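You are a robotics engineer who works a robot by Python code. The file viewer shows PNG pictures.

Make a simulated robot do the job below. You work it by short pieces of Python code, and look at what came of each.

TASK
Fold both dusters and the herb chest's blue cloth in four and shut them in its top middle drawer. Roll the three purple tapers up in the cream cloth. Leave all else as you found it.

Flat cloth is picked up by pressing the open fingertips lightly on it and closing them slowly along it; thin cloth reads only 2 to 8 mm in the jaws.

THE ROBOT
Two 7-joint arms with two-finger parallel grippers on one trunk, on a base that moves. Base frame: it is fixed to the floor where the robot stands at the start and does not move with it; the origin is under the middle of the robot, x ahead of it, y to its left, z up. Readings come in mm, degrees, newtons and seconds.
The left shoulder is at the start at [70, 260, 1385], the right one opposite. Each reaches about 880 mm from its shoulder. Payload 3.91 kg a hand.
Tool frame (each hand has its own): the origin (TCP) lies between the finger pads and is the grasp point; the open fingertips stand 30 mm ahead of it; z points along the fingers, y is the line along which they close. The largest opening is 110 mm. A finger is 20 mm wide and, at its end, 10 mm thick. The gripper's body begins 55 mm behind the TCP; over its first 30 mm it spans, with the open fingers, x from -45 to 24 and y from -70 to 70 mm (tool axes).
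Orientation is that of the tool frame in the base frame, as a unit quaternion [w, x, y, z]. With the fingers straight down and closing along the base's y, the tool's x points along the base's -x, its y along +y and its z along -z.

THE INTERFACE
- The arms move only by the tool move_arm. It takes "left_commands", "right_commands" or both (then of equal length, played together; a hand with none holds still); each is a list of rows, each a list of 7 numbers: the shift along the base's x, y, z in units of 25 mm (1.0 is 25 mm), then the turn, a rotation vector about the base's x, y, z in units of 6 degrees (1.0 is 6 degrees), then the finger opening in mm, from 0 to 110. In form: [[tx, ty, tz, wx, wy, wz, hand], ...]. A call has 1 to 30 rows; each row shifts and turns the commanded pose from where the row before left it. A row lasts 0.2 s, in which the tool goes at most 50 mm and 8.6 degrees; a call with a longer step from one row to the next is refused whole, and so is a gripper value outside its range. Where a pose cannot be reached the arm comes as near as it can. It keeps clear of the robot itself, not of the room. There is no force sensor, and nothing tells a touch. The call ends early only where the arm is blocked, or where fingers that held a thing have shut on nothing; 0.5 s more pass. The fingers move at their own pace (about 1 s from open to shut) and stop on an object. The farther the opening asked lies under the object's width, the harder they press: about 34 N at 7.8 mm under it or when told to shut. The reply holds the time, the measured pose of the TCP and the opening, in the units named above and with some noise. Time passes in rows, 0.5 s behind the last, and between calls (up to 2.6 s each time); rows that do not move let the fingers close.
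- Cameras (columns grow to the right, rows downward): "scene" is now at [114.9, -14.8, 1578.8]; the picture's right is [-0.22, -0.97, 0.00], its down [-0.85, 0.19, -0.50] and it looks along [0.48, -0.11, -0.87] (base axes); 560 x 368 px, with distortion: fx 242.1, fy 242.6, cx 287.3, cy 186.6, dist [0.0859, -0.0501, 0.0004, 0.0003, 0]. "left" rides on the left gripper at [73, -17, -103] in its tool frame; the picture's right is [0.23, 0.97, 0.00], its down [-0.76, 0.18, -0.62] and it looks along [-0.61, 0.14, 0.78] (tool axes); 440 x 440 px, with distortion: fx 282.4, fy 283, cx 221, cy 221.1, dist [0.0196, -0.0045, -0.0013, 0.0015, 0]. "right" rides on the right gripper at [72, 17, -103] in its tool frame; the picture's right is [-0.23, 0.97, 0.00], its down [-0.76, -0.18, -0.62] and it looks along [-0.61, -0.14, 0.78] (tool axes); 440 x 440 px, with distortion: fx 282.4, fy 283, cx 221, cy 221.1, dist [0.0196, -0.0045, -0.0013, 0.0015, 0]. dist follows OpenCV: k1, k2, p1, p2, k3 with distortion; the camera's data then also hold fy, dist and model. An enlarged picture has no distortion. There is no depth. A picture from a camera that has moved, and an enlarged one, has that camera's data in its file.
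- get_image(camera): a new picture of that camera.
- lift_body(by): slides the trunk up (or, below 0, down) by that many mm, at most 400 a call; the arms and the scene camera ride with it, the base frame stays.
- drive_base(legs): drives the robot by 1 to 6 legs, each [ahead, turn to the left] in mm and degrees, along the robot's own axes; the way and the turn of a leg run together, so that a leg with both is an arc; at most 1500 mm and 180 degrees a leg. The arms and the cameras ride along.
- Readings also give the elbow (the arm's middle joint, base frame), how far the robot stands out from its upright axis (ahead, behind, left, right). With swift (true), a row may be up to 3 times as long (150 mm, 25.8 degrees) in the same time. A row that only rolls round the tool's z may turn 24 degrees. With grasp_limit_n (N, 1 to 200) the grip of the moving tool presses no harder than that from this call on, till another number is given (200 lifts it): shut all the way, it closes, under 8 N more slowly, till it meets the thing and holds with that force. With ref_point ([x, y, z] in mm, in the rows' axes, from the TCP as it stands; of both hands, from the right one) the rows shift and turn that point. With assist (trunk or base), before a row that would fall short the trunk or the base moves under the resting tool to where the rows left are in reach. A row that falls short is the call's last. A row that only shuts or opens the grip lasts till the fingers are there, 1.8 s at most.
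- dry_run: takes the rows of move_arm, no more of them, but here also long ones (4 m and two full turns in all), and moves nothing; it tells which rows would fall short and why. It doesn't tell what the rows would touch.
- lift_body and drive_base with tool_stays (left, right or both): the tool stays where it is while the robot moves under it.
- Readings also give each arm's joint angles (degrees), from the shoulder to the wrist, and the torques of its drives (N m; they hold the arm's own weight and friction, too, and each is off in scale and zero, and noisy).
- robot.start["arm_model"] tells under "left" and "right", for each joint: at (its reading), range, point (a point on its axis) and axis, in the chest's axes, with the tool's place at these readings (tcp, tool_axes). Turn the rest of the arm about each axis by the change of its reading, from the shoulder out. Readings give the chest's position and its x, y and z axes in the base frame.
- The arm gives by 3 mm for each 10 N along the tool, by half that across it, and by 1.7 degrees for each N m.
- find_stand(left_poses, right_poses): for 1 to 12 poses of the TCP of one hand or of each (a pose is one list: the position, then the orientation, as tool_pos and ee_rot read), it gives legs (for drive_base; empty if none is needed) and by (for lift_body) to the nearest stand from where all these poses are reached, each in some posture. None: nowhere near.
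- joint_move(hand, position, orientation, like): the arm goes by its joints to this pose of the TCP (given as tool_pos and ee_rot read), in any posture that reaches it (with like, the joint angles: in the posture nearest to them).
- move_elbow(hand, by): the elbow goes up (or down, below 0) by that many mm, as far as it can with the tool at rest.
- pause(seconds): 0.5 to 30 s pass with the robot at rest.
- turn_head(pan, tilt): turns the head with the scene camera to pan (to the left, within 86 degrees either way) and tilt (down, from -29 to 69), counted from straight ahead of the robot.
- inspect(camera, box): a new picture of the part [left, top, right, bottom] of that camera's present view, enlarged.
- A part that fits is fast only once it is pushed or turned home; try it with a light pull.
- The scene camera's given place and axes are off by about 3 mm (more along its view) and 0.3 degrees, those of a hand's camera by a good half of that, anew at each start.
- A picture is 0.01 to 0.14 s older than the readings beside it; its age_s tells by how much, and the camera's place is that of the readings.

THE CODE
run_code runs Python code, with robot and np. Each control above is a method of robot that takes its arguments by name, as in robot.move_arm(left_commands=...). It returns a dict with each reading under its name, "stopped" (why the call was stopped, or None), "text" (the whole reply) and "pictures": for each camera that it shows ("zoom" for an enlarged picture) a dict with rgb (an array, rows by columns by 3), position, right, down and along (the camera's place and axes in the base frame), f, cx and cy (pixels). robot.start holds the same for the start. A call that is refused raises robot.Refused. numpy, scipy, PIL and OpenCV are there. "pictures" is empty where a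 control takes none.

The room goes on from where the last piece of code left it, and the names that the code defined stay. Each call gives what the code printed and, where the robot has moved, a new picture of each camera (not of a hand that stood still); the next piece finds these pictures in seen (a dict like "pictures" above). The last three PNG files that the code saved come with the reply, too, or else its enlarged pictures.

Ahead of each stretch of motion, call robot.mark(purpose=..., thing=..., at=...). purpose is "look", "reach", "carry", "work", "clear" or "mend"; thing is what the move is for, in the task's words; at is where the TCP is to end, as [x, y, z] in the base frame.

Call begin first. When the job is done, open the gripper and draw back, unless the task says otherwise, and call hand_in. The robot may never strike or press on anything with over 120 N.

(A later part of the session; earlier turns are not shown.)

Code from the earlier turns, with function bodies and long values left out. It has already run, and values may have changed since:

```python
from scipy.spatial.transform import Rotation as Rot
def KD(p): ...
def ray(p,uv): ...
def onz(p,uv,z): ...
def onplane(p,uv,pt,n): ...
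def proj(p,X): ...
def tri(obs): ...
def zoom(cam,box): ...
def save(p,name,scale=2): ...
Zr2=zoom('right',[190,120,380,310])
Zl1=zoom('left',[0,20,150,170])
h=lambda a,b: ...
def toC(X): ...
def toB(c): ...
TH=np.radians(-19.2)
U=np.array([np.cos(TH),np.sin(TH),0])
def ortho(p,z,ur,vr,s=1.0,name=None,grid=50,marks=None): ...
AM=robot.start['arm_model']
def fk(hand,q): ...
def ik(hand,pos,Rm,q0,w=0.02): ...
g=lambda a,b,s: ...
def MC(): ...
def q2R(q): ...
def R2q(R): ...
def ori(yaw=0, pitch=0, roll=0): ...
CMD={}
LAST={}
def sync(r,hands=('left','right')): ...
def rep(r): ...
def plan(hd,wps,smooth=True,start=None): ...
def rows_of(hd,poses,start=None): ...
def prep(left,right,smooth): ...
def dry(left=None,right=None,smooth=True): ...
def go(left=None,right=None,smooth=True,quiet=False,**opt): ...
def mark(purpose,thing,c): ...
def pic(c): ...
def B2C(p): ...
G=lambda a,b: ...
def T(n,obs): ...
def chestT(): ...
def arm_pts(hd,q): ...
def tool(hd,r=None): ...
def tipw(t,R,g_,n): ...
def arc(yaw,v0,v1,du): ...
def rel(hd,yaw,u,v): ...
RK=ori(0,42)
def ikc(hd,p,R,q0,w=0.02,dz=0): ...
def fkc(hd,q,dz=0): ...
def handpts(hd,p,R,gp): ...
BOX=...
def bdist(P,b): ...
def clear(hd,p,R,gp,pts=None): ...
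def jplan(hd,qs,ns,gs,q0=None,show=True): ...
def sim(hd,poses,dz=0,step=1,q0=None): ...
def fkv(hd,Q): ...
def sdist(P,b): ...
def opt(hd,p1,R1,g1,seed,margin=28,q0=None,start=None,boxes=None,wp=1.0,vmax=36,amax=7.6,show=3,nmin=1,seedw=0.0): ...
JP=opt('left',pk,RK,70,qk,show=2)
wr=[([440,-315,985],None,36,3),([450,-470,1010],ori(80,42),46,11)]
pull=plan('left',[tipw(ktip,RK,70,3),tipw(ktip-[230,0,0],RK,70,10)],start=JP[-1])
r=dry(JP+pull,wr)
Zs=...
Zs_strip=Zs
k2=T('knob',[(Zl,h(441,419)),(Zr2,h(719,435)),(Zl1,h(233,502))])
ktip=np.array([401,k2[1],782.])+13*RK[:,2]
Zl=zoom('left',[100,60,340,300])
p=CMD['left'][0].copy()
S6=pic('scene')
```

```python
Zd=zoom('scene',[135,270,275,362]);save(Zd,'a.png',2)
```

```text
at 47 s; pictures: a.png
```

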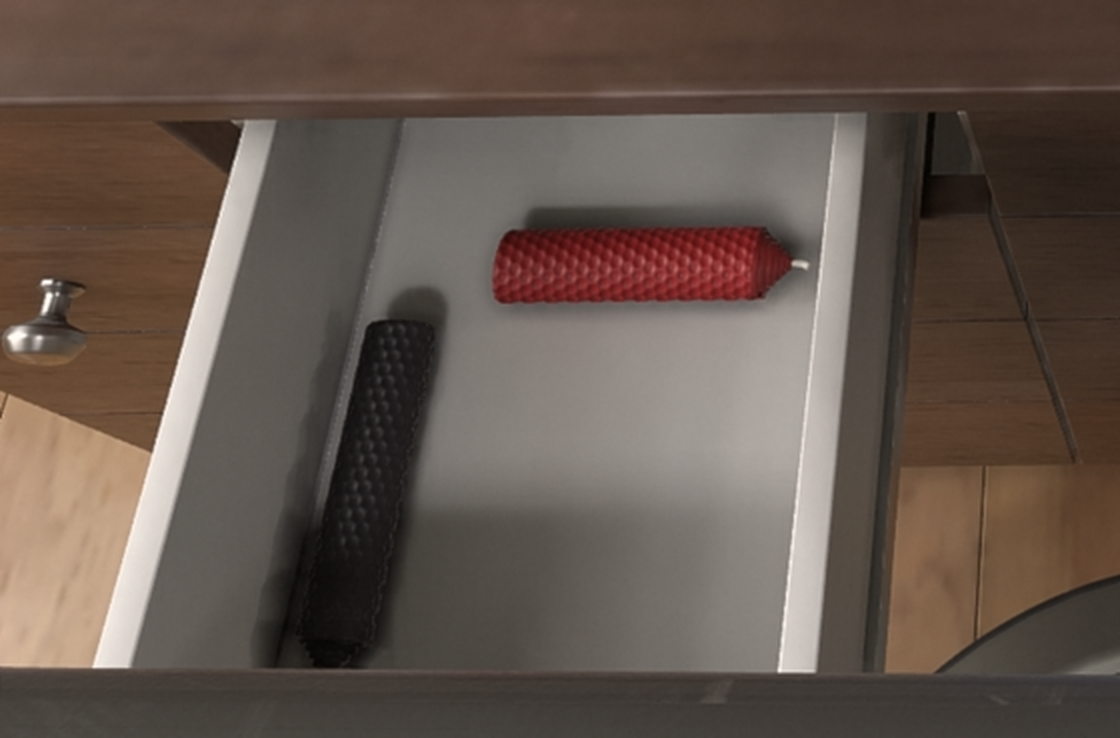

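```python
for z in (820,835,850):
    print(z,[toC(onz(Zd,h(*uv),z)) for uv in [(246,122),(275,122),(133,665),(835,115),(865,115),(779,670)]])
for z in (710,725,740):
    print(z,'floor L',toC(onz(Zd,h(403,122),z)),toC(onz(Zd,h(290,620),z)),'red',toC(onz(Zd,h(500,266),z+17)),toC(onz(Zd,h(795,263),z+17)),toC(onz(Zd,h(630,300),z+17)),'black',toC(onz(Zd,h(400,325),z+17)),toC(onz(Zd,h(433,330),z+17)),toC(onz(Zd,h(372,645),z+17)))
print('opening',[toC(onplane(Zd,h(*uv),424*U,U)) for uv in [(160,122),(962,113),(988,176),(992,216)]])
print('strip',[toC(onz(Zs_strip,h(*uv),z)) for uv,z in [((273,292),911),((781,311),911),((784,563),906),((232,545),906),((780,430),906),((262,420),906)]])
```

```text
820 [array([428.5, 198.2, 820. ]), array([428.4, 187.4, 820. ]), array([258.8, 185.6, 820. ]), array([428.6, -21.9, 820. ]), array([428.5, -33.1, 820. ]), array([255.2, -22.5, 820. ])]
835 [array([424. , 191.1, 835. ]), array([423.9, 180.5, 835. ]), array([257.6, 178.8, 835. ]), array([424.1, -24.7, 835. ]), array([424. , -35.7, 835. ]), array([254. , -25.3, 835. ])]
850 [array([419.5, 184.1, 850. ]), array([419.4, 173.7, 850. ]), array([256.4, 172. , 850. ]), array([419.6, -27.4, 850. ]), array([419.5, -38.2, 850. ]), array([252.9, -28. , 850. ])]
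710 floor L [460.8 182.9 710. ] [281.  181.7 710. ] red [399.  123.6 727. ] [398.8   5.1 727. ] [385.8  69.2 727. ] black [377.7 158.6 727. ] [375.7 145.1 727. ] [271.3 143.1 727. ]
725 floor L [456.3 176.9 725. ] [279.5 175.8 725. ] red [395.5 118.6 742. ] [395.3   2.2 742. ] [382.5  65.2 742. ] black [374.5 153.  742. ] [372.6 139.8 742. ] [270.  137.8 742. ]
740 floor L [451.8 171.  740. ] [278.1 169.9 740. ] red [392.  113.6 757. ] [391.8  -0.7 757. ] [379.2  61.1 757. ] black [371.4 147.4 757. ] [369.5 134.4 757. ] [268.8 132.5 757. ]
opening [array([424. , 222.1, 836.3]), array([424. , -71.4, 836. ]), array([424. , -73.4, 754.1]), array([424. , -69.6, 694.3])]
strip [array([590.7, -97. , 911. ]), array([ 577.4, -345.3,  911. ]), array([ 453.8, -328.5,  906. ]), array([464.7, -84. , 906. ]), array([ 517.2, -336.5,  906. ]), array([524.9, -94.5, 906. ])]
at 47 s; pictures: none, as the robot has not moved
```

```python
BOX['drawer']=((197,424),(-72,226),(697,872))
p=CMD['left'][0].copy()
w1=plan('left',[(p+[3,0,0],None,62,1),(None,None,None,1),(p+[-18,0,45],None,62,2)],smooth=False)
q1=sim('left',w1,step=9)
RF=ori(-3,0)
JP=opt('left',[516,-306,958],RF,44,[35,-15,-15,70,0,-100,45],q0=q1,start=w1[-1],margin=35)
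def fold2(u0,v0,v1,u1,hgt,yaw,zend):
    pts=[(0.06,0.40,6,2),(0.22,0.82,15,2),(0.48,1.0,25,2),(0.74,0.86,33,2),(0.92,0.52,37,2)]
    w=[tipw([u0+(u1-u0)*s,v0+(v1-v0)*s,905+hgt*k],ori(yaw,0,-a),None,n) for s,k,a,n in pts]
    return w+[tipw([u1,v1,zend],ori(yaw,0,-38),None,2)]
F2=plan('left',[([516,-290,933],None,None,2)]+fold2(516,-290,-140,523,58,-3,923),start=JP[-1])
sim('left',F2,step=2,q0=opt.q)
dry(w1+JP);r=dry(w1+JP+F2)
```

```text
1 [162.6  77.  794.6] q [-34.4  33.1 -70.8 102.9  66.7 -16.9  22.3] e0 elb [ -32.5  281.6 1104.7] drawer 7
4 [141.6  77.  839.6] q [-39.4  34.9 -72.1 112.   71.7 -15.   14.7] e0 elb [ -52.8  292.3 1126.4] drawer 28
opt left rows 19 len 669 straight 548 turn 75 q end [  27.6  -20.5  -54.7   74.7   34.4 -109.    21.5] end err 17.5
1 [141.4  41.8 841.9] q [-38.5  32.3 -73.  114.7  70.  -19.7  12.6] e0 elb [ -54.8  276.7 1116.8] drawer 29
4 [139.8 -63.8 849.9] q [-35.7  22.2 -74.6 118.2  65.8 -33.5  10.8] e0 elb [ -57.9  215.1 1086.7] drawer 36
7 [ 170.4 -162.8  864.3] q [-29.5  11.5 -74.2 117.5  60.5 -48.4  11.7] e0 elb [ -32.5  145.6 1053. ] drawer 36
10 [ 243.5 -235.   887. ] q [-19.4   1.3 -70.1 114.6  54.6 -64.4  11.9] e0 elb [  28.9   78.4 1024. ] drawer 82
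13 [ 322.5 -288.1  932.8] q [ -2.3  -7.3 -71.1 109.9  59.6 -83.7  12.4] e0 elb [ 139.2   20.1 1013.1] chest 73
16 [ 414.6 -311.2  974.1] q [  17.8  -13.7  -69.6   98.1   56.2 -102.8   18.9] e0 elb [ 264.2  -22.2 1044.6] chest 32
19 [ 516. -306.  958.] q [  27.6  -20.   -55.5   75.5   35.2 -109.    21.3] e21 elb [ 319.5  -58.3 1085.4] chest 26
1 [ 516.  -297.5  939.2] q [  25.1  -20.   -51.5   74.2   26.8 -105.5   25.7] e16 elb [ 308.3  -56.9 1078.5] chest 7
3 [ 516.1 -284.3  942.5] q [  24.5  -20.   -49.2   75.3   30.9 -105.3   19.9] e5 elb [ 306.   -56.1 1076.8] chest 9
5 [ 516.9 -265.8  971.2] q [  21.8  -18.8  -43.3   85.    31.2 -108.    15. ] e0 elb [ 295.1  -46.5 1066.9] chest 34
7 [ 518.4 -228.4  987.4] q [  16.3  -18.1  -32.9   95.8   31.6 -109.9    4.8] e0 elb [ 268.1  -37.8 1051.9] chest 46
9 [ 520.3 -182.9  986.8] q [  11.7  -20.   -19.7  101.9   34.7 -111.7  -11.2] e0 elb [ 243.4  -43.1 1045.9] chest 43
11 [ 521.9 -146.2  969.8] q [  10.5  -20.   -12.7  101.5   47.  -112.   -30.1] e8 elb [ 237.7  -39.6 1042.9] chest 25
13 [ 522.8 -126.1  952. ] q [  10.6  -20.    -8.2   99.1   53.3 -112.   -40.8] e11 elb [ 238.8  -37.4 1042.3] chest 6
14 [ 523.  -121.5  946.6] q [  10.7  -20.    -7.1   98.2   54.8 -112.   -43.4] e11 elb [ 239.8  -36.8 1042.4] chest 1
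left_commands 23 max step 35.3 mm 8.1 deg
left hand would fall short: row 7, 8, 9, 10, 11, 12, 13, 14, 15, 16, 18, 19, 20, 21, 22, 23 (row 7: the arm would meet the robot's body; short by 7.0 mm and 1.0 degrees; another posture of the arm reaches the last pose; with assist the robot looks for a place from which the rows are in reach)
left_commands 37 max step 35.3 mm 8.1 deg
left hand would fall short: row 6, 7, 8, 9, 10, 11, 12, 13, 14, 15, 16, 17, 18, 19, 20, 21, 22, 23, 24, 25, 26, 27, 28, 29, 30 (row 6: the arm would meet the robot's body; short by 7.0 mm and 1.0 degrees; another posture of the arm reaches the last pose; with assist the robot looks for a place from which the rows are in reach)
at 47 s; pictures: scene
```

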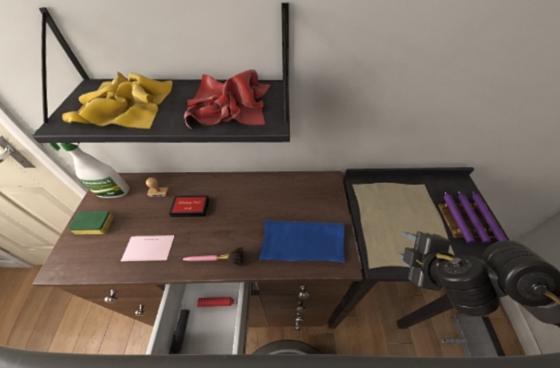

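```python
FAKE={}
def chestT():
    if FAKE:
        u,v,ph,z=FAKE['s'];return toB([u,v,z]),Rot.from_euler('z',np.degrees(TH)+ph,degrees=True).as_matrix()
    return np.array(LAST['chest position']),np.array(LAST['chest axes']).T
def best(hd,p,R,n=10,seed=0):
    rg=np.array(AM[hd]['range']);rs=np.random.RandomState(seed);res=[]
    for k in range(n):
        q0=np.array([20,10,-25,90,0,-80,0])+rs.randn(7)*[15,15,25,20,25,15,50]
        q,e=ikc(hd,np.array(p,float),R,q0)
        m=np.minimum(q-rg[:,0],rg[:,1]-q).min();res.append((e>1,e if e>1 else -m,q))
    res.sort(key=lambda x:x[:2]);return res[0]
print(toC(LAST['chest position']))
for s in [(74,-162,0,1430),(4,-162,0,1385),(4,-162,0,1430)]:
    FAKE['s']=s;print(s)
    for hd,p,R in [('right',[516,-302,933],ori(-3)),('right',[520,-215,990],ori(-3,8)),('right',[523,-135,950],ori(-3,0,-10)),('right',[523,-135,950],ori(-3,10,-15)),('left',[523,-118,938],ori(-3,0,-10)),('left',[320,20,860],ori(0)),('left',[320,90,775],ori(0))]:
        print('  ',hd,p,*best(hd,p,R,5))
FAKE.clear()
```

```text
[  72.3 -162.1 1384.7]
(74, -162, 0, 1430)
   right [516, -302, 933] False -7.664945788549446 [   8.    -2.8  -17.3   98.9   -0.8 -107.3   21.3]
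   right [520, -215, 990] False -5.39537107861949 [  13.1   -3.6  -33.2  103.4   -0.6 -109.6   36.9]
   right [523, -135, 950] False -5.672526657433849 [  22.8  -12.   -44.4   77.7    2.1 -109.3   45.6]
   right [523, -135, 950] False -7.529792693013391 [  25.7   -7.7  -57.    80.4    1.7 -107.5   54.6]
   left [523, -118, 938] False -12.305821044076652 [  10.1  -10.4  -23.4   92.9   17.  -102.7    5.3]
   left [320, 20, 860] False -22.804190688186154 [-21.1   8.7 -21.5 115.   -1.8 -92.2  24.9]
   left [320, 90, 775] False -28.401833327570046 [-21.9   5.4  -3.9  98.6 -14.6 -75.9  19.8]
(4, -162, 0, 1385)
   right [516, -302, 933] False -3.8064419240153313 [  19.3   -5.2  -14.1   91.3   -0.5 -111.2   18.5]
   right [520, -215, 990] True 1.6903086030643326 [  23.1   -7.9  -27.1   95.2    0.  -112.    31.2]
   right [523, -135, 950] False -5.218535563905434 [  32.5  -15.8  -37.6   68.6    2.1 -109.8   40.2]
   right [523, -135, 950] False -7.362575486978116 [  33.3  -11.6  -49.5   72.8    1.5 -107.6   47.5]
   left [523, -118, 938] False -8.861091194039588 [  21.4  -13.3  -18.2   84.8   15.1 -106.1    4.3]
   left [320, 20, 860] False -11.654178719440779 [ -11.8    3.4  -16.8  115.6   -0.8 -103.3   17.9]
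   left [320, 90, 775] False -23.627581062765717 [-13.3   0.6  -7.2 100.8  23.1 -87.3 -15.9]
(4, -162, 0, 1430)
   right [516, -302, 933] False -11.561621530875215 [  17.9   -5.   -13.6   84.9   -2.2 -103.4   19.6]
   right [520, -215, 990] False -9.995640075379868 [  21.    -7.   -27.7   90.3   -0.2 -105.    31.7]
   right [523, -135, 950] False -7.133644514153934 [  31.7  -15.9  -38.2   61.3    2.3 -102.    40.4]
   right [523, -135, 950] False -11.1952142434655 [  32.3  -11.8  -51.2   65.7    3.3 -100.1   47.5]
   left [523, -118, 938] False -9.137884756867773 [ 20.6 -13.9 -18.7  77.4  25.  -98.4  -5.4]
   left [320, 20, 860] False -20.025987202448107 [-12.3   3.2 -15.9 107.6  -3.4 -95.   19.6]
   left [320, 90, 775] False -26.31036576061963 [-12.1   3.3  -2.   91.3 -14.6 -78.8  17. ]
at 47 s; pictures: none, as the robot has not moved
```

```python
for s in [(-30,-162,0,1430)]:
    FAKE['s']=s;print(s)
    for hd,p,R in [('right',[516,-302,933],ori(-3)),('right',[520,-215,990],ori(-3,5)),('right',[523,-135,950],ori(-3,5,-12)),('right',[540,-120,950],ori(-3,10,-15)),('left',[523,-118,938],ori(-3,0,-10)),('left',[320,20,860],ori(0)),('left',[320,90,775],ori(0)),
      ('right',[615,-105,1278],ori(0,45)),('left',[610,25,1285],ori(0,45)),('right',[490,-200,1520],ori(0,85)),('left',[490,50,1520],ori(0,85)),('right',[450,-340,1220],ori(0,65)),('left',[450,-90,1220],ori(0,65)),('right',[460,-340,935],ori(0,40)),('left',[460,-90,935],ori(0,40)),('left',[600,-90,1070],ori(0,45))]:
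        print('  ',hd,p,*best(hd,p,R,4))
FAKE.clear()
```

```text
(-30, -162, 0, 1430)
   right [516, -302, 933] False -14.364429865957774 [  23.1   -5.8  -12.    76.8   -3.1 -100.6   19.4]
   right [520, -215, 990] False -10.980235069644934 [  26.3   -9.7  -23.2   80.7   -0.4 -104.    28.5]
   right [523, -135, 950] False -6.8230876884350025 [ 36.2 -16.2 -40.9  54.3   2.6 -96.   41.4]
   right [540, -120, 950] False -4.834455166675458 [ 39.9 -18.2 -46.6  47.    3.8 -91.   44.1]
   left [523, -118, 938] False -7.755425262174789 [ 25.2 -15.2  -7.8  70.1  -6.  -95.2  16.5]
   left [320, 20, 860] False -19.44253136931185 [ -7.6   1.5 -13.9 103.3  -4.1 -95.6  18.1]
   left [320, 90, 775] False -25.903219646739746 [ -7.1   2.9  -1.8  86.9 -14.5 -79.4  16.4]
   right [615, -105, 1278] False -12.840864793845256 [  57.    -9.6  -51.9   86.7   17.5 -102.2   35.3]
   left [610, 25, 1285] False -7.410620143434684 [  40.9    0.   -12.1  111.5   -2.8 -107.6   14.8]
   right [490, -200, 1520] True 27.260954414868312 [  78.7   10.6  -59.2  128.1   -0.1 -112.    59.9]
   left [490, 50, 1520] True 9.357771595881474 [  57.5   10.2  -18.5  141.     0.4 -112.    20.7]
   right [450, -340, 1220] True 12.027435920779642 [  71.9   39.8 -101.3  141.    -2.1 -101.1  100.7]
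   left [450, -90, 1220] False -3.000000000000014 [  24.3   -0.   -32.2  134.8  -67.7 -112.    91.7]
   right [460, -340, 935] False -38.67333895369414 [  4.7  18.1 -42.2 105.3  28.4 -65.   18. ]
   left [460, -90, 935] False -35.78511001445294 [ 22.6  14.1 -74.4  96.3  48.2 -72.4  27.7]
   left [600, -90, 1070] False -32.80831591667524 [ 34.6   9.8 -52.1  93.7  12.3 -79.4  40.6]
at 47 s; pictures: none, as the robot has not moved
```

```python
mark('clear','top middle drawer',w1[-1][0])
go(w1,quiet=True)
mark('reach','blue cloth',[516,-304,958])
r=robot.drive_base(legs=[[-108,0]]);print(r['stopped'])
r=robot.lift_body(by=45);sync(r);rep(r);print(toC(r['chest position']),r['trunk travel left (down, up)'])
S7=pic('scene');save(S7,'a.png',2.5)
```

```text
None
t 51.9 stopped None base [-83.1, -140.9, -19.9] chest z 1429.1
left [ 34.5  78.2 883.7] err [0. 0. 0.] rot err 0.0 gap 62.0 elbow [-167.4  292.2 1174. ]
    q [-41.0, 34.4, -69.4, 112.2, 69.5, -14.5, 14.4] tau [-10.04, 4.17, -3.01, 5.53, 0.39, 0.63, -0.06]
right [ 345.6 -468.8 1053.6] err [0. 0. 0.] rot err 0.0 gap 45.9 elbow [  73.9 -701.7 1178. ]
    q [4.1, 49.8, -25.3, 140.6, -65.9, -71.5, 36.6] tau [6.9, 9.78, 4.64, 4.62, 0.93, -0.09, -0.01]
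[ -35.5 -160.1 1429.1] [-940.0, 0.0]
at 52 s; pictures: scene, right, left, a.png
```

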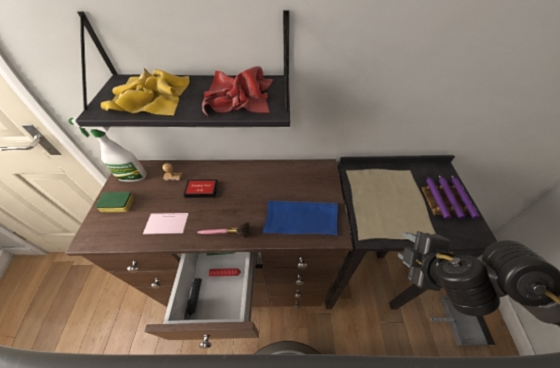

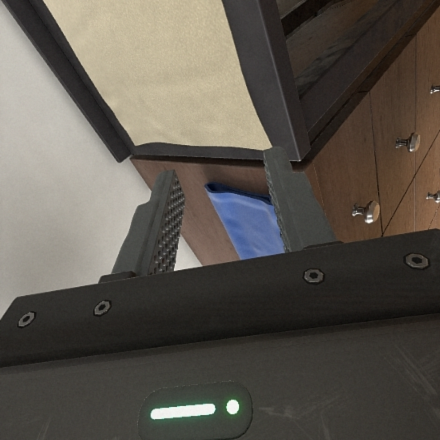

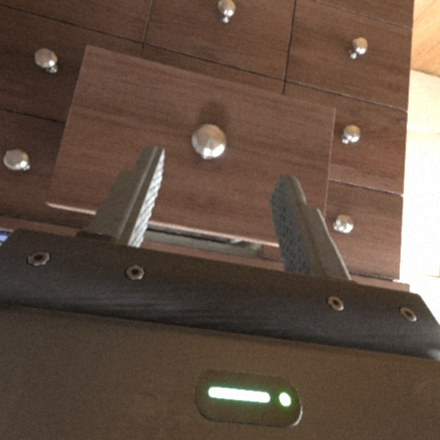

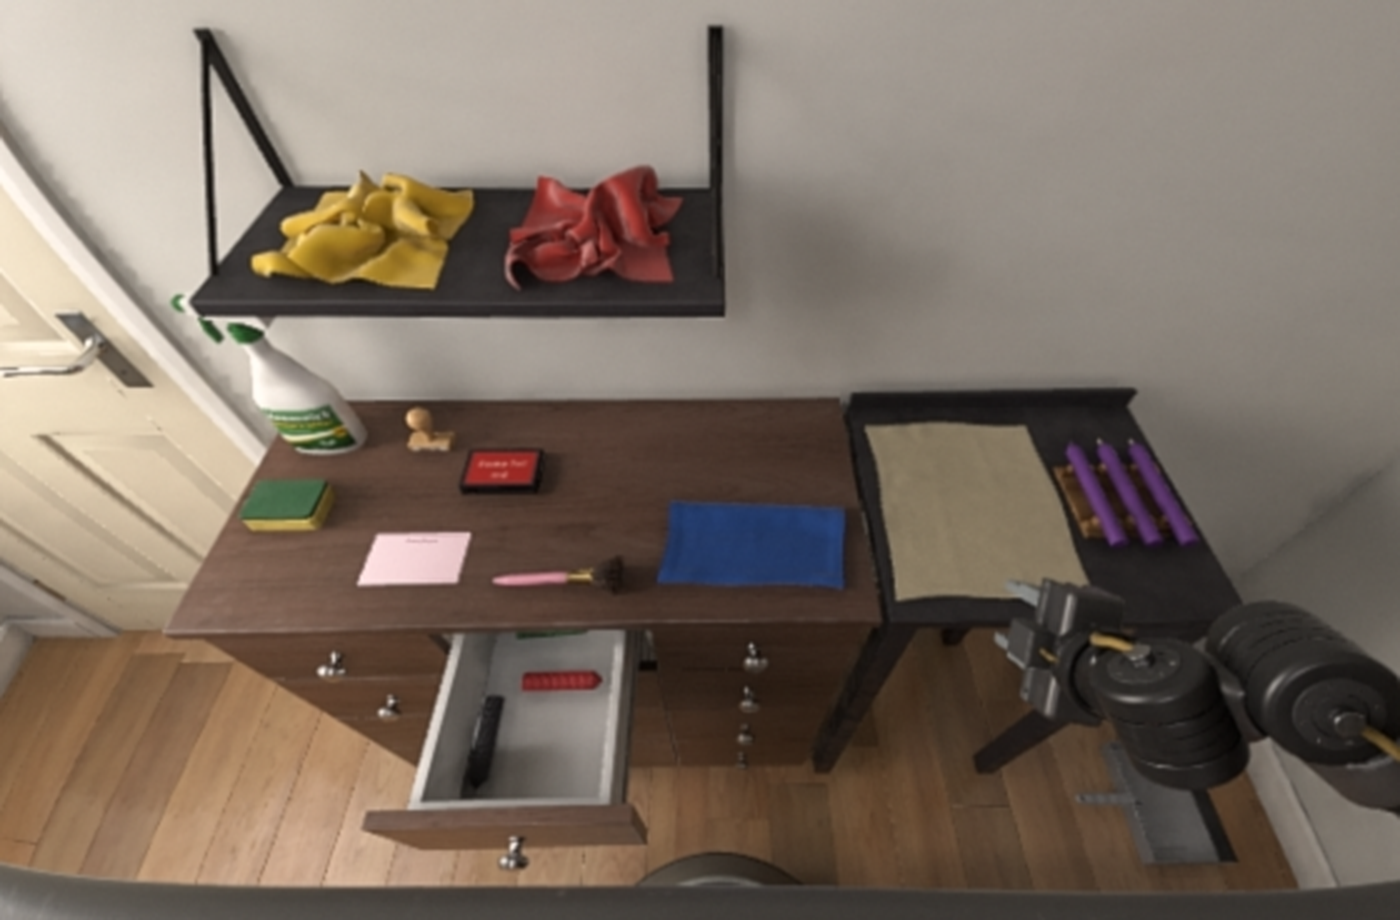

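```python
def setmast():
    c=toC(chestT()[0]);BOX['mast']=((c[0]-280,c[0]-50),(c[1]-120,c[1]+120),(0,1500));BOX['torso']=((c[0]-150,c[0]+125),(c[1]-150,c[1]+150),(c[2]-130,c[2]+110))
setmast()
Zd7=zoom('scene',[135,240,275,355]);save(Zd7,'a.png',2)
Z7y=zoom('scene',[90,55,200,128]);Z7r=zoom('scene',[185,55,295,128])
JR=opt('right',[516,-304,958],RF,44,[23,-6,-12,77,-3,-100,19],margin=30)
def fold2(u0,v0,v1,u1,hgt,yaw,zend,lean=12,pit=6):
    pts=[(0.06,0.40,.15,2),(0.22,0.82,.35,2),(0.48,1.0,.6,2),(0.74,0.86,.8,2),(0.92,0.52,.95,2)]
    w=[tipw([u0+(u1-u0)*s,v0+(v1-v0)*s,905+hgt*k],ori(yaw,pit*a,-lean*a),None,n) for s,k,a,n in pts]
    return w+[tipw([u1,v1,zend],ori(yaw,pit,-lean),None,2)]
F2=plan('right',[([516,-290,933],None,None,2)]+fold2(516,-290,-140,523,55,-3,920),start=JR[-1])
sim('right',F2,step=2,q0=opt.q)
JL=opt('left',[420,20,1010],ori(-3,18,-8),50,[10,-5,-10,95,0,-90,16],margin=35)
dry(JL,JR);r=dry(JL,JR+F2)
```

```text
opt right rows 13 len 258 straight 256 turn 94 q end [  25.7   -9.2   -1.3   76.8  -31.2 -105.1   37.8] end err 0.0
1 [ 362.3 -455.1 1040.5] q [  4.1  43.4 -24.1 136.5 -65.2 -75.3  37.2] e0 elb [  76.6 -672.2 1148.1] side 106
4 [ 409.5 -414.4 1007.4] q [  5.6  25.8 -21.  123.6 -56.2 -86.3  34.3] e0 elb [  91.5 -576.4 1088.1] side 61
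7 [ 451.  -375.5  984.2] q [ 10.1  10.3 -15.9 109.7 -48.5 -95.6  33.6] e0 elb [ 125.5 -481.3 1066.4] chest 41
10 [ 486.4 -339.   969.1] q [  17.1   -1.5   -9.2   94.2  -40.3 -102.3   34.9] e0 elb [ 171.8 -408.1 1076.8] chest 31
13 [ 516. -304.  958.] q [  25.7   -9.2   -1.3   76.8  -31.3 -105.1   37.8] e0 elb [ 221.9 -362.  1106.2] chest 26
1 [ 516.  -296.4  939.3] q [  25.8   -8.2   -3.9   73.4  -30.5 -101.3   39.5] e0 elb [ 222.2 -367.  1105.6] chest 7
3 [ 516.  -285.4  942.1] q [  26.    -8.4   -6.5   73.3  -29.9 -101.3   41.2] e0 elb [ 223.6 -364.6 1106.7] chest 9
5 [ 516.1 -269.5  969.7] q [  26.8   -9.7   -9.1   76.6  -29.5 -105.8   43.3] e0 elb [ 226.9 -354.6 1110.7] chest 36
7 [ 516.9 -235.7  986.6] q [  28.8  -11.   -15.6   75.8  -28.3 -107.4   48.2] e0 elb [ 236.4 -343.  1119.4] chest 51
9 [ 518.1 -193.2  987.1] q [  31.9  -12.5  -23.8   70.2  -26.3 -105.5   54. ] e0 elb [ 250.2 -329.4 1132.9] chest 50
11 [ 519.1 -158.1  972.9] q [  35.2  -14.2  -31.3   61.8  -23.6 -100.8   58.4] e0 elb [ 263.2 -315.4 1147.8] chest 35
13 [ 519.7 -138.4  955.4] q [ 37.5 -15.7 -36.1  54.2 -21.3 -95.9  60.4] e0 elb [ 271.4 -304.  1159.4] chest 17
14 [ 519.9 -133.8  949.2] q [ 38.2 -16.2 -37.4  51.8 -20.6 -94.2  60.9] e0 elb [ 273.5 -300.4 1162.9] chest 10
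opt left rows 12 len 411 straight 410 turn 26 q end [   4.7    4.2  -19.6  118.7   28.  -103.5   -7. ] end err 0.0
1 [ 66.7  73.  894.3] q [-38.4  35.2 -68.3 117.7  68.3 -20.5  11.1] e0 elb [-153.7  295.9 1166.7] mast 69
4 [161.1  58.5 932.4] q [-28.7  35.  -63.8 130.8  66.1 -40.7   2.2] e0 elb [-104.8  295.4 1136.9] drawer 37
7 [259.4  43.3 958.1] q [-13.9  30.5 -57.5 133.2  64.5 -64.8  -3.1] e0 elb [ -25.9  269.8 1096. ] drawer 52
10 [357.8  27.9 983.7] q [  0.4  20.5 -45.9 126.5  63.5 -87.9 -13.4] e0 elb [  62.8  210.5 1067.1] chest 63
12 [ 420.   20. 1010.] q [  13.1   15.8  -40.1  117.3   61.  -106.1  -16.9] e0 elb [ 145.5  181.6 1074.6] chest 72
left_commands 13 max step 34.3 mm 5.9 deg
right_commands 13 max step 25.3 mm 7.2 deg
left hand would fall short: row 12 (row 12: the arm would meet the robot's body; short by 14.0 mm and 2.0 degrees; another posture of the arm reaches the last pose; with assist the robot looks for a place from which the rows are in reach)
left_commands 27 max step 34.3 mm 5.9 deg
right_commands 27 max step 25.3 mm 7.2 deg
left hand would fall short: row 12 (row 12: the arm would meet the robot's body; short by 14.0 mm and 2.0 degrees; another posture of the arm reaches the last pose; with assist the robot looks for a place from which the rows are in reach)
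right hand would fall short: row 24, 25, 26, 27 (row 24: the arm would meet the robot's body; short by 5.0 mm and 0.0 degrees; the last pose is in reach with the trunk moved by -50.0 mm; with assist the robot looks for a place from which the rows are in reach)
at 52 s; pictures: scene, a.png
```

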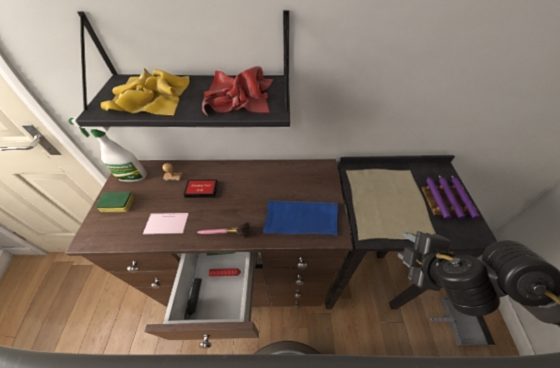

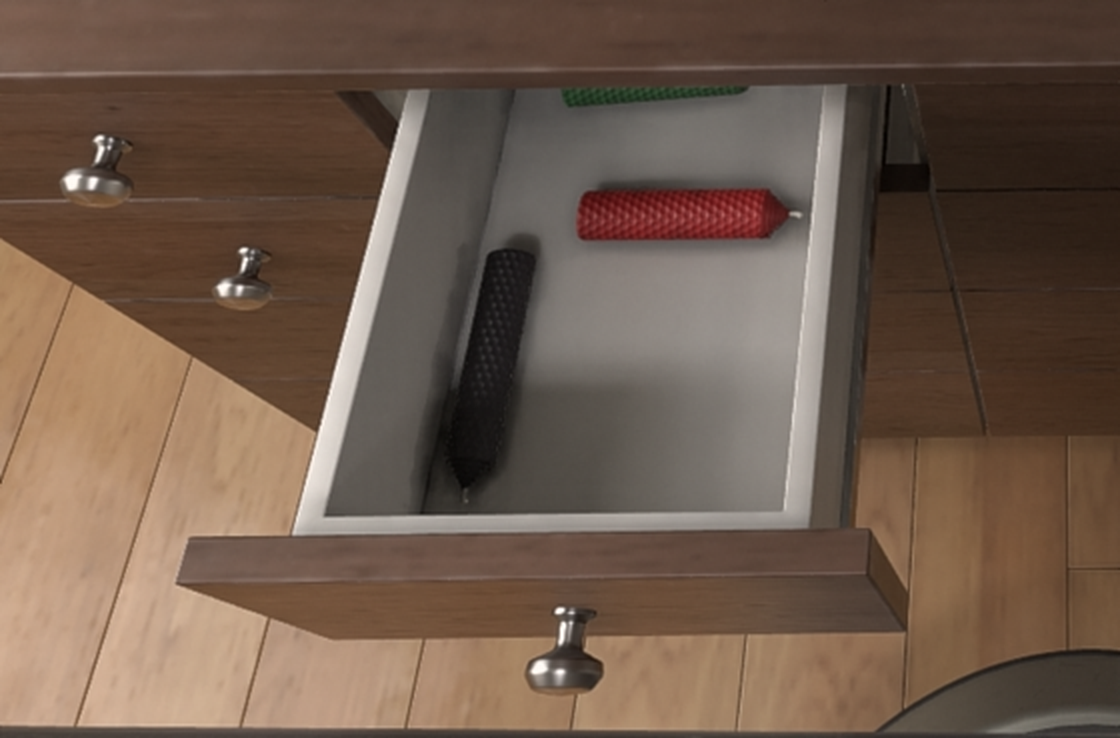

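```python
print([toC(onz(Zd7,h(*uv),z)) for uv,z in [((325,516),836),((784,511),836),((190,538),872),((868,530),872),((866,573),872)]])
JL=opt('left',[350,70,975],ori(-3,22,-8),50,[0,5,-10,110,0,-85,16],margin=35,show=4)
dry(JL,JR);r=dry(JL,JR+F2);r=dry(None,JR+F2)
```

```text
[array([231. , 177.6, 836. ]), array([230.8, -26. , 836. ]), array([217. , 216.8, 872. ]), array([216.8, -68.4, 872. ]), array([200.9, -68.7, 872. ])]
opt left rows 10 len 329 straight 329 turn 23 q end [ -2.1  17.5 -34.8 125.5  75.3 -95.2 -36. ] end err 0.0
1 [ 65.7  76.  894.1] q [-38.7  34.4 -67.8 118.1  69.6 -21.7   9. ] e0 elb [-156.5  291.8 1165.7] mast 66
5 [189.5  71.1 938.6] q [-25.7  29.9 -57.5 133.8  73.3 -53.7 -12.6] e0 elb [ -93.1  266.8 1114.5] drawer 35
9 [318.2  69.6 966.6] q [ -5.8  21.3 -41.9 129.   78.2 -87.6 -31.7] e0 elb [  25.4  217.4 1068.6] drawer 60
10 [350.  70. 975.] q [ -0.7  19.1 -37.6 125.3  79.  -95.5 -36.6] e0 elb [  58.9  205.  1065.2] chest 59
left_commands 13 max step 32.9 mm 2.9 deg
right_commands 13 max step 25.3 mm 7.2 deg
every row is in reach
left_commands 27 max step 32.9 mm 2.9 deg
right_commands 27 max step 25.3 mm 7.2 deg
right hand would fall short: row 24, 25, 26, 27 (row 24: the arm would meet the robot's body; short by 5.0 mm and 0.0 degrees; the last pose is in reach with the trunk moved by -50.0 mm; with assist the robot looks for a place from which the rows are in reach)
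right_commands 27 max step 25.3 mm 7.2 deg
right hand would fall short: row 24, 25, 26, 27 (row 24: the arm would meet the robot's body; short by 5.0 mm and 0.0 degrees; the last pose is in reach with the trunk moved by -50.0 mm; with assist the robot looks for a place from which the rows are in reach)
at 52 s; pictures: scene
```

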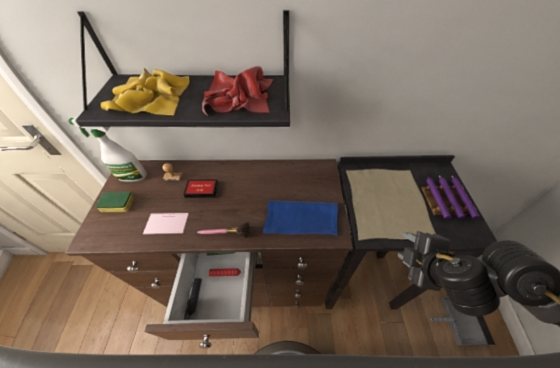

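```python
for hd in AM: AM[hd]['range'][1][0]=-15.5
for lean,pit in ((20,10),(26,12)):
    F2=plan('right',[([516,-290,933],None,None,2)]+fold2(516,-290,-140,523,55,-3,921,lean,pit),start=JR[-1])
    r=dry(None,JR+F2)
sim('right',JR+F2,step=4)
JL=opt('left',[350,60,970],ori(-3,18,-4),50,[-3,0,-10,115,10,-92,10],margin=35,show=4,seedw=1.0)
dry(JL,JR)
```

```text
right_commands 27 max step 25.3 mm 7.2 deg
right hand would fall short: row 26, 27 (row 26: the arm would meet the robot's body; short by 11.0 mm and 1.0 degrees; the last pose is in reach with the trunk moved by -100.0 mm; with assist the robot looks for a place from which the rows are in reach)
right_commands 27 max step 25.3 mm 7.2 deg
right hand would fall short: row 25, 26, 27 (row 25: the arm would meet the robot's body; short by 6.0 mm and 1.0 degrees; the last pose is in reach with the trunk moved by -100.0 mm; with assist the robot looks for a place from which the rows are in reach)
1 [ 362.3 -455.1 1040.5] q [  4.1  43.4 -24.1 136.5 -65.2 -75.3  37.2] e0 elb [  76.6 -672.2 1148.1] side 106
5 [ 424.  -401.1  998.6] q [  6.8  20.2 -19.5 119.1 -53.6 -89.6  33.8] e0 elb [ 100.9 -543.1 1076.5] side 53
9 [ 475.3 -350.9  973.4] q [  14.6    2.   -11.6   99.5  -43.1 -100.4   34.3] e0 elb [ 155.6 -429.5 1070.6] chest 33
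13 [ 516. -304.  958.] q [  25.7   -9.2   -1.3   76.8  -31.3 -105.1   37.8] e0 elb [ 221.9 -362.  1106.2] chest 26
17 [ 515.5 -279.   956.9] q [  26.3   -8.1  -10.3   75.6  -29.5 -103.8   43.8] e0 elb [ 225.  -364.7 1107.6] chest 23
21 [ 515.6 -210.   988.7] q [  32.6   -9.4  -30.9   71.8  -26.8 -107.8   57.9] e0 elb [ 254.2 -346.4 1131.1] chest 48
25 [ 516.5 -139.7  960.3] q [  38.3  -12.5  -56.6   58.8    1.  -101.5   49.7] e16 elb [ 271.5 -316.8 1154.3] chest 17
27 [ 516.8 -127.1  947.4] q [ 38.  -12.5 -58.4  57.8  -1.5 -99.6  53.3] e28 elb [ 269.2 -316.3 1152.6] chest 3
opt left rows 10 len 329 straight 328 turn 25 q end [-10.3   2.2  -9.  124.9  11.3 -96.   -3.3] end err 0.0
1 [ 65.9  75.8 893.5] q [-38.4  35.7 -68.2 118.4  68.1 -22.1  11.2] e0 elb [-152.2  298.8 1167.8] mast 72
5 [188.4  68.5 940.8] q [-23.8  35.6 -60.4 134.5  66.1 -55.5  -0.8] e0 elb [ -76.7  299.  1127.2] drawer 35
9 [318.   61.1 962.3] q [ -2.2  26.8 -48.8 127.9  65.7 -90.4 -12.3] e0 elb [  46.1  248.8 1080.3] drawer 57
10 [350.  60. 970.] q [  3.   23.9 -45.1 123.8  65.6 -98.4 -16.5] e0 elb [  79.8  232.1 1076. ] chest 57
left_commands 13 max step 32.9 mm 3.2 deg
right_commands 13 max step 25.3 mm 7.2 deg
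every row is in reach
at 52 s; pictures: scene
```

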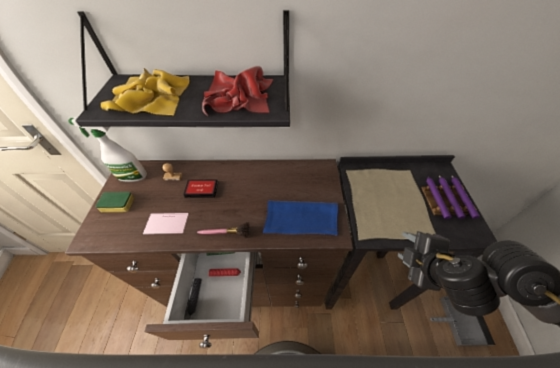

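```python
for lean,pit in ((0,15),(8,16),(12,20),(15,25)):
    F2=plan('right',[([516,-290,933],None,None,2)]+fold2(516,-290,-140,523,55,-3,921,lean,pit)+[tipw([523,-95,925],ori(-3,pit,-lean),None,2)],start=JR[-1])
    print(lean,pit);r=dry(None,JR+F2);q=sim('right',JR+F2,step=99)
```

```text
0 15
right_commands 29 max step 28.0 mm 7.2 deg
right hand would fall short: row 29 (row 29: the arm would meet the robot's body; short by 28.0 mm and 0.0 degrees; another posture of the arm reaches the last pose; with assist the robot looks for a place from which the rows are in reach)
1 [ 362.3 -455.1 1040.5] q [  4.1  43.4 -24.1 136.5 -65.2 -75.3  37.2] e0 elb [  76.6 -672.2 1148.1] side 106
29 [515.2 -95.  954. ] q [ 42.9 -12.5 -46.   53.7 -55.8 -75.5 103.5] e0 elb [ 296.5 -320.6 1176.8] chest 20
8 16
right_commands 29 max step 28.0 mm 7.2 deg
right hand would fall short: row 29 (row 29: the arm would meet the robot's body; short by 19.0 mm and 0.0 degrees; another posture of the arm reaches the last pose; with assist the robot looks for a place from which the rows are in reach)
1 [ 362.3 -455.1 1040.5] q [  4.1  43.4 -24.1 136.5 -65.2 -75.3  37.2] e0 elb [  76.6 -672.2 1148.1] side 106
29 [514.7 -91.  953.6] q [ 35.4 -12.5 -48.5  62.4 -21.9 -88.   71. ] e16 elb [ 260.1 -319.2 1143.9] chest 16
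12 20
right_commands 29 max step 28.0 mm 7.2 deg
every row is in reach
1 [ 362.3 -455.1 1040.5] q [  4.1  43.4 -24.1 136.5 -65.2 -75.3  37.2] e0 elb [  76.6 -672.2 1148.1] side 106
29 [512.7 -89.1 952.6] q [ 36.8 -12.5 -56.3  61.7 -14.4 -88.9  68.9] e12 elb [ 264.2 -316.8 1148.1] chest 13
15 25
right_commands 29 max step 28.0 mm 7.2 deg
every row is in reach
1 [ 362.3 -455.1 1040.5] q [  4.1  43.4 -24.1 136.5 -65.2 -75.3  37.2] e0 elb [  76.6 -672.2 1148.1] side 106
29 [510.3 -88.  951.3] q [ 38.7 -12.5 -64.2  60.5 -10.6 -88.6  70.5] e6 elb [ 270.1 -314.8 1153.9] chest 11
at 52 s; pictures: scene
```

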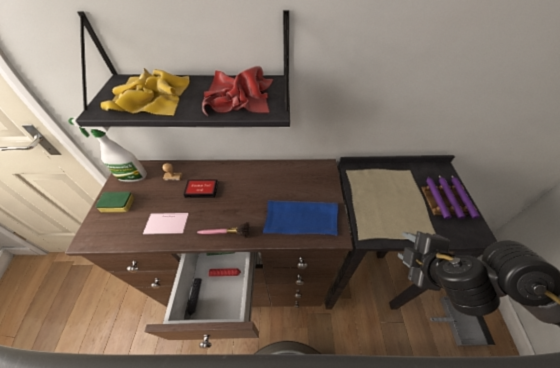

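```python
for hd in AM: AM[hd]['range'][1][0]=-17.5
def o2(head=0,pitch=0,roll=0,spin=0):
    return Rot.from_euler('z',head,degrees=True).as_matrix()@ori(spin,pitch,roll)
def fold2(u0,v0,v1,u1,hgt,head,zend,lean=12,pit=20,z0=908):
    pts=[(0.06,0.40,.15,2),(0.22,0.82,.35,2),(0.48,1.0,.6,2),(0.74,0.86,.8,2),(0.92,0.52,.95,2)]
    w=[tipw([u0+(u1-u0)*s,v0+(v1-v0)*s,z0+hgt*k],o2(head,pit,-lean*a),None,n) for s,k,a,n in pts]
    return w+[tipw([u1,v1,zend],o2(head,pit,-lean),None,2)]
RF=o2(-3,20)
JR=opt('right',tipw([520,-305,928],RF,0,0)[0],RF,44,[15,0,-12,90,-3,-85,19],margin=30,seedw=.3)
F2=plan('right',[tipw([520,-290,906],RF,None,2)]+fold2(520,-290,-140,527,55,-3,924)+[tipw([527,-95,928],o2(-3,20,-12),None,2)],start=JR[-1])
r=dry(JL,JR+F2)
if 'every row' in r['text']:
    go(JL,JR)
    Zr=zoom('right',[20,0,420,400]);save(Zr,'a.png',2)
```

```text
opt right rows 12 len 252 straight 252 turn 86 q end [ 16.8   2.3 -21.5  92.6 -13.4 -89.   37.1] end err 0.0
1 [ 360.4 -455.2 1042.9] q [  4.2  44.8 -24.6 137.1 -64.  -73.7  37.6] e0 elb [  76.6 -679.2 1154.5] side 109
4 [ 404.  -413.8 1013.7] q [  6.7  31.5 -24.5 126.  -57.2 -80.   42. ] e0 elb [  95.6 -608.5 1105.3] side 68
7 [ 445.7 -372.5  989. ] q [ 10.   18.6 -22.  113.9 -50.6 -85.3  46.5] e0 elb [ 121.  -531.7 1077.3] chest 47
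10 [ 485.  -331.7  968.3] q [ 14.7   7.9 -19.1 100.5 -43.1 -88.3  52.2] e0 elb [ 154.5 -464.6 1072.7] chest 31
12 [ 509.8 -304.5  956.2] q [ 18.5   2.  -16.8  90.8 -37.6 -88.8  56.6] e0 elb [ 179.5 -427.2 1079.7] chest 23
left_commands 28 max step 32.9 mm 3.2 deg
right_commands 28 max step 28.0 mm 7.2 deg
right hand would fall short: row 28 (row 28: the arm would meet the robot's body; short by 7.0 mm and 0.0 degrees; the last pose is in reach with the trunk moved by -100.0 mm; with assist the robot looks for a place from which the rows are in reach)
at 52 s; pictures: scene
```

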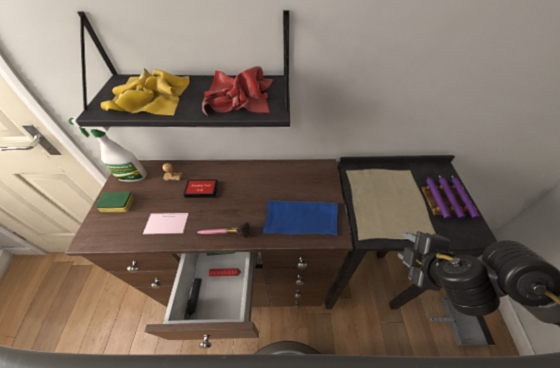

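```python
go(JL,JR)
Zr=zoom('right',[20,0,420,400]);save(Zr,'a.png',2)
```

```text
t 54.8 stopped None base [-83.1, -140.9, -19.9] chest z 1429.2
left [350.1  59.9 970.4] err [ 0.1 -0.1  0.4] rot err 0.1 gap 51.1 elbow [  81.6  233.9 1077. ]
    q [3.4, 24.3, -45.7, 123.9, 65.5, -98.6, -15.8] tau [6.11, 3.09, 2.57, 6.74, -0.14, 0.28, -0.04]
right [ 510.  -303.9  956.8] err [0.3 0.6 0.6] rot err 0.1 gap 45.9 elbow [ 179.3 -426.8 1080. ]
    q [18.5, 2.0, -17.0, 91.0, -37.2, -88.9, 56.3] tau [14.3, -2.12, 0.52, 6.88, 0.19, 0.39, -0.04]
at 55 s; pictures: scene, right, left, a.png
```

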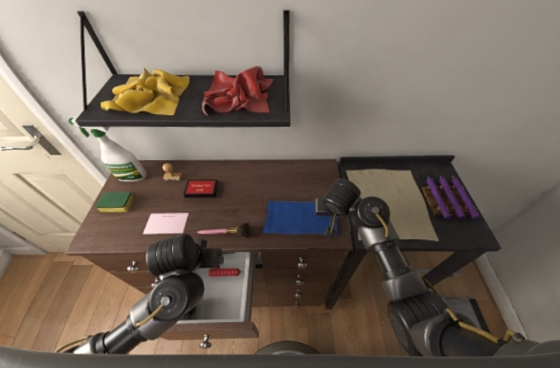

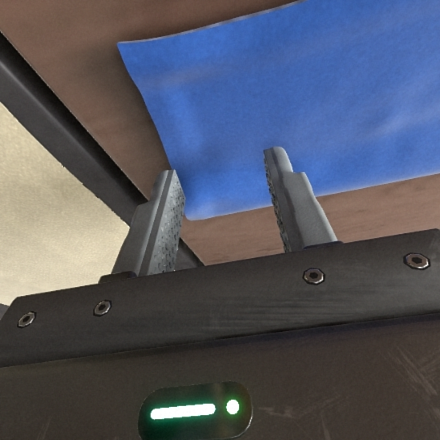

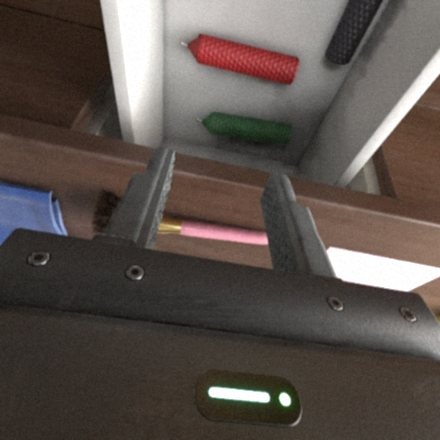

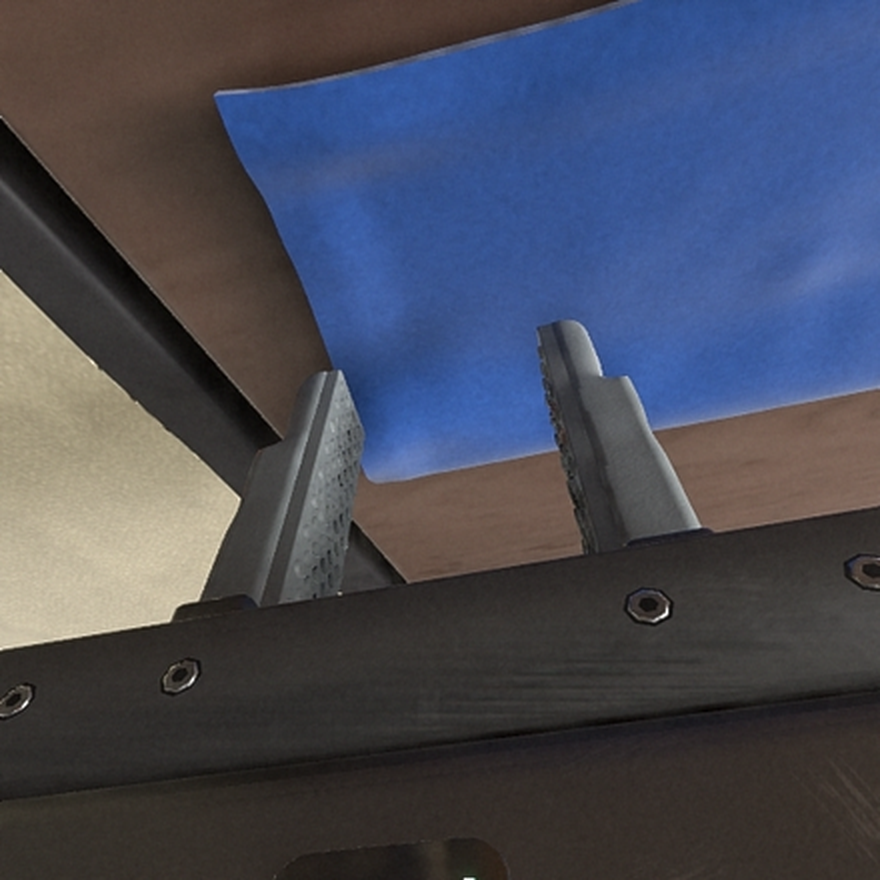

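```python
print([toC(onz(Zr,h(*uv),z)) for uv,z in [((217,97),906),((270,210),906),((325,350),907),((372,482),913),((620,5),906),((870,392),913)]])
go(right=[tipw([519,-302,911],RF,None,2),tipw([519,-302,905.5],RF,None,2)])
mark('work','blue cloth',[509,-287,934])
go(right=[tipw([519,-286,905.5],RF,6,8),(None,None,0,1),(None,None,0,1)],smooth=False)
Zr=zoom('right',[60,0,380,320]);save(Zr,'a.png',2)
Zs=zoom('scene',[245,170,365,250]);save(Zs,'b.png',2)
```

```text
[array([ 456.8, -328.7,  906. ]), array([ 480.1, -330.7,  906. ]), array([ 521.4, -336.8,  907. ]), array([ 579.3, -345.5,  913. ]), array([ 464. , -256.7,  906. ]), array([ 588.8, -185.8,  913. ])]
t 56.1 stopped None base [-83.1, -140.9, -19.9] chest z 1429.2
left [349.   60.  970.7] err [-1.   0.   0.7] rot err 0.1 gap 51.1 elbow [  81.6  233.9 1077. ]
    q [3.3, 24.3, -45.7, 123.9, 65.5, -98.6, -15.8] tau [6.49, 2.55, 2.54, 6.57, -0.21, 0.18, 0.0]
right [ 508.5 -301.2  936.8] err [-0.2  0.3  3.1] rot err 0.3 gap 42.8 elbow [ 181.1 -441.  1081. ]
    q [19.1, 4.5, -21.8, 87.9, -34.6, -84.7, 58.6] tau [12.15, -1.53, 1.16, 4.69, 0.14, 0.18, -0.06]
t 58.6 stopped None base [-83.1, -140.9, -19.9] chest z 1429.2
left [349.7  59.8 970.9] err [-0.3 -0.2  0.9] rot err 0.1 gap 51.1 elbow [  81.6  233.9 1077. ]
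    q [3.4, 24.2, -45.6, 123.9, 65.5, -98.6, -15.9] tau [7.12, 2.44, 2.62, 6.42, -0.19, 0.19, -0.04]
right [ 509.  -285.8  937.4] err [ 0.3 -0.3  3.7] rot err 0.2 gap 8.1 elbow [ 186.7 -435.8 1083. ]
    q [19.9, 4.0, -24.4, 87.2, -33.1, -84.8, 59.6] tau [11.42, -2.52, 0.91, 4.71, -0.03, 0.04, -0.11]
at 59 s; pictures: scene, right, a.png, b.png
```

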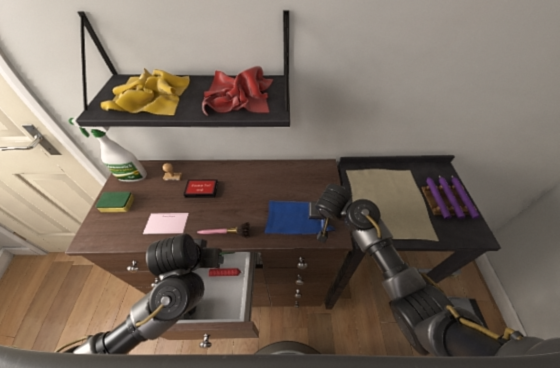

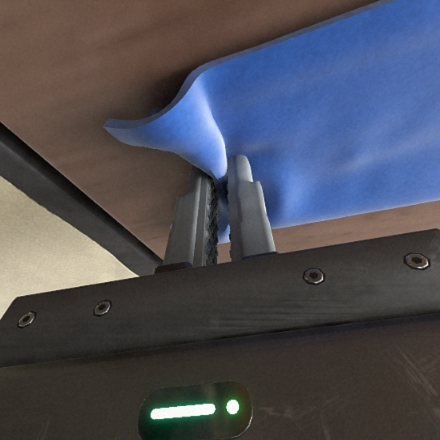

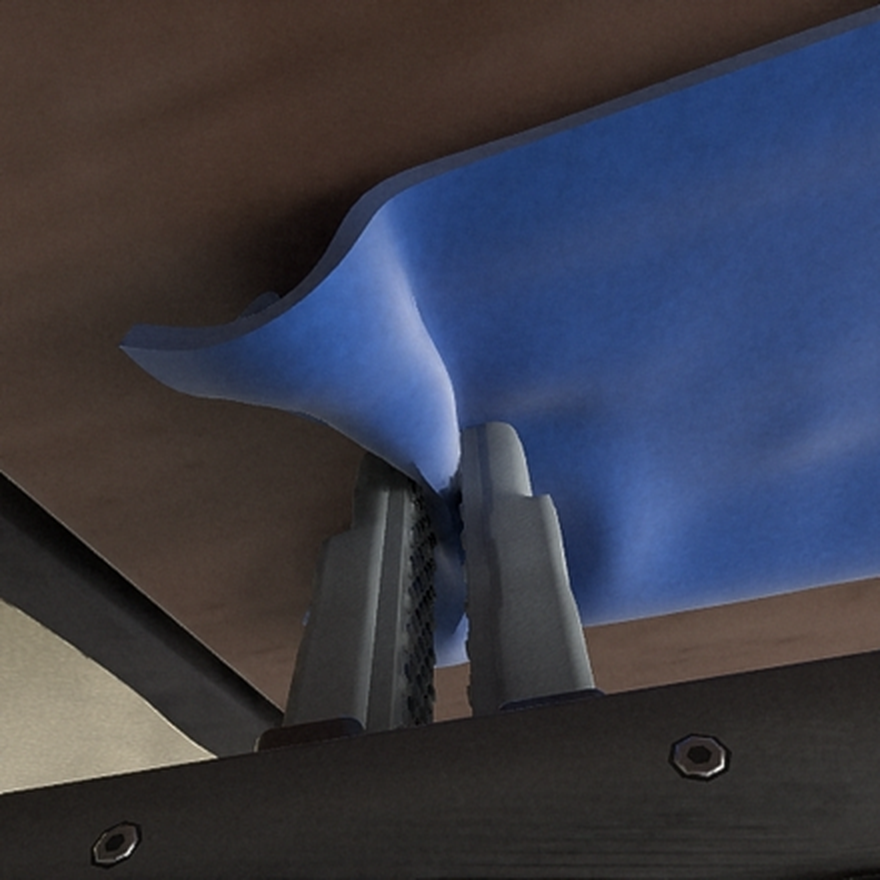

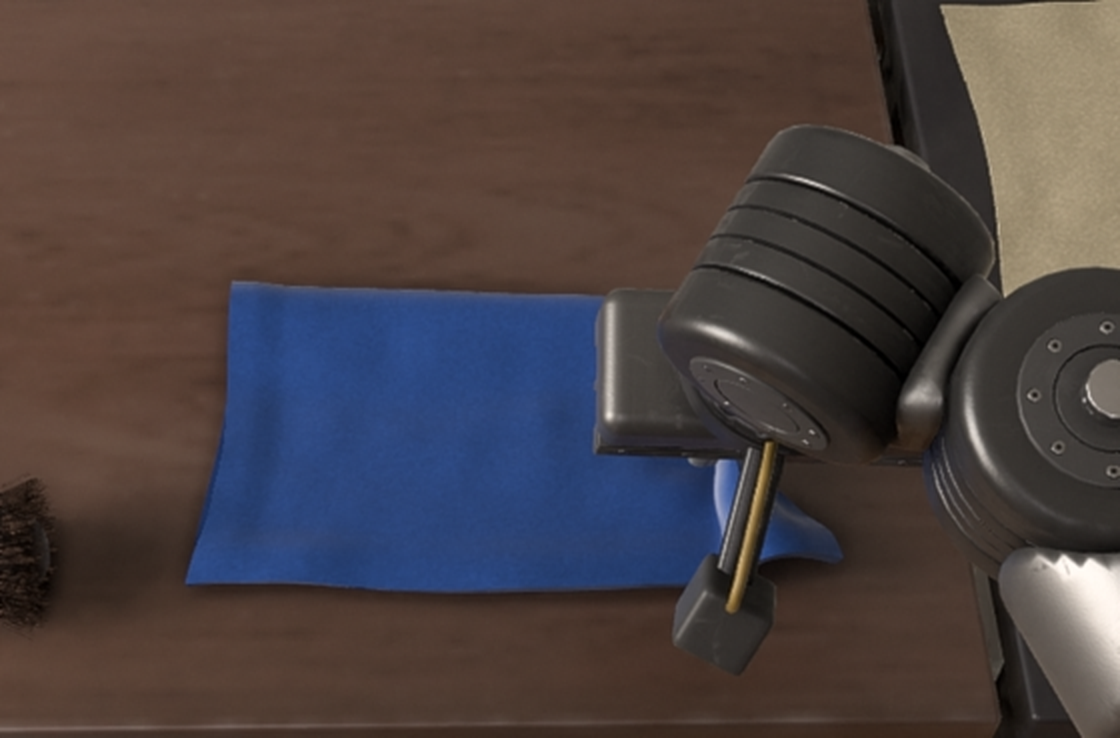

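```python
W=fold2(519,-286,-143,527,55,-3,926)
mark('work','blue cloth',W[-1][0])
go(right=W)
Zr=zoom('right',[20,0,420,400]);save(Zr,'a.png',2)
Zs=zoom('scene',[235,170,355,250]);save(Zs,'b.png',2)
Zl=zoom('left',[0,130,130,260]);save(Zl,'c.png',1.5)
```

```text
t 61.4 stopped None base [-83.1, -140.9, -19.9] chest z 1429.2
left [350.1  60.  970.7] err [ 0.1 -0.   0.7] rot err 0.1 gap 51.1 elbow [  81.6  233.9 1077. ]
    q [3.4, 24.3, -45.7, 123.9, 65.5, -98.6, -15.8] tau [6.41, 2.36, 2.66, 6.57, -0.16, 0.22, -0.08]
right [ 517.3 -136.3  954.7] err [0.2 0.3 1.1] rot err 0.2 gap 7.8 elbow [ 267.3 -338.9 1143. ]
    q [36.4, -9.3, -51.0, 64.5, -23.3, -91.4, 72.3] tau [17.7, -8.19, 2.34, 6.46, 0.42, 0.09, -0.04]
at 61 s; pictures: scene, right, a.png, b.png, c.png
```

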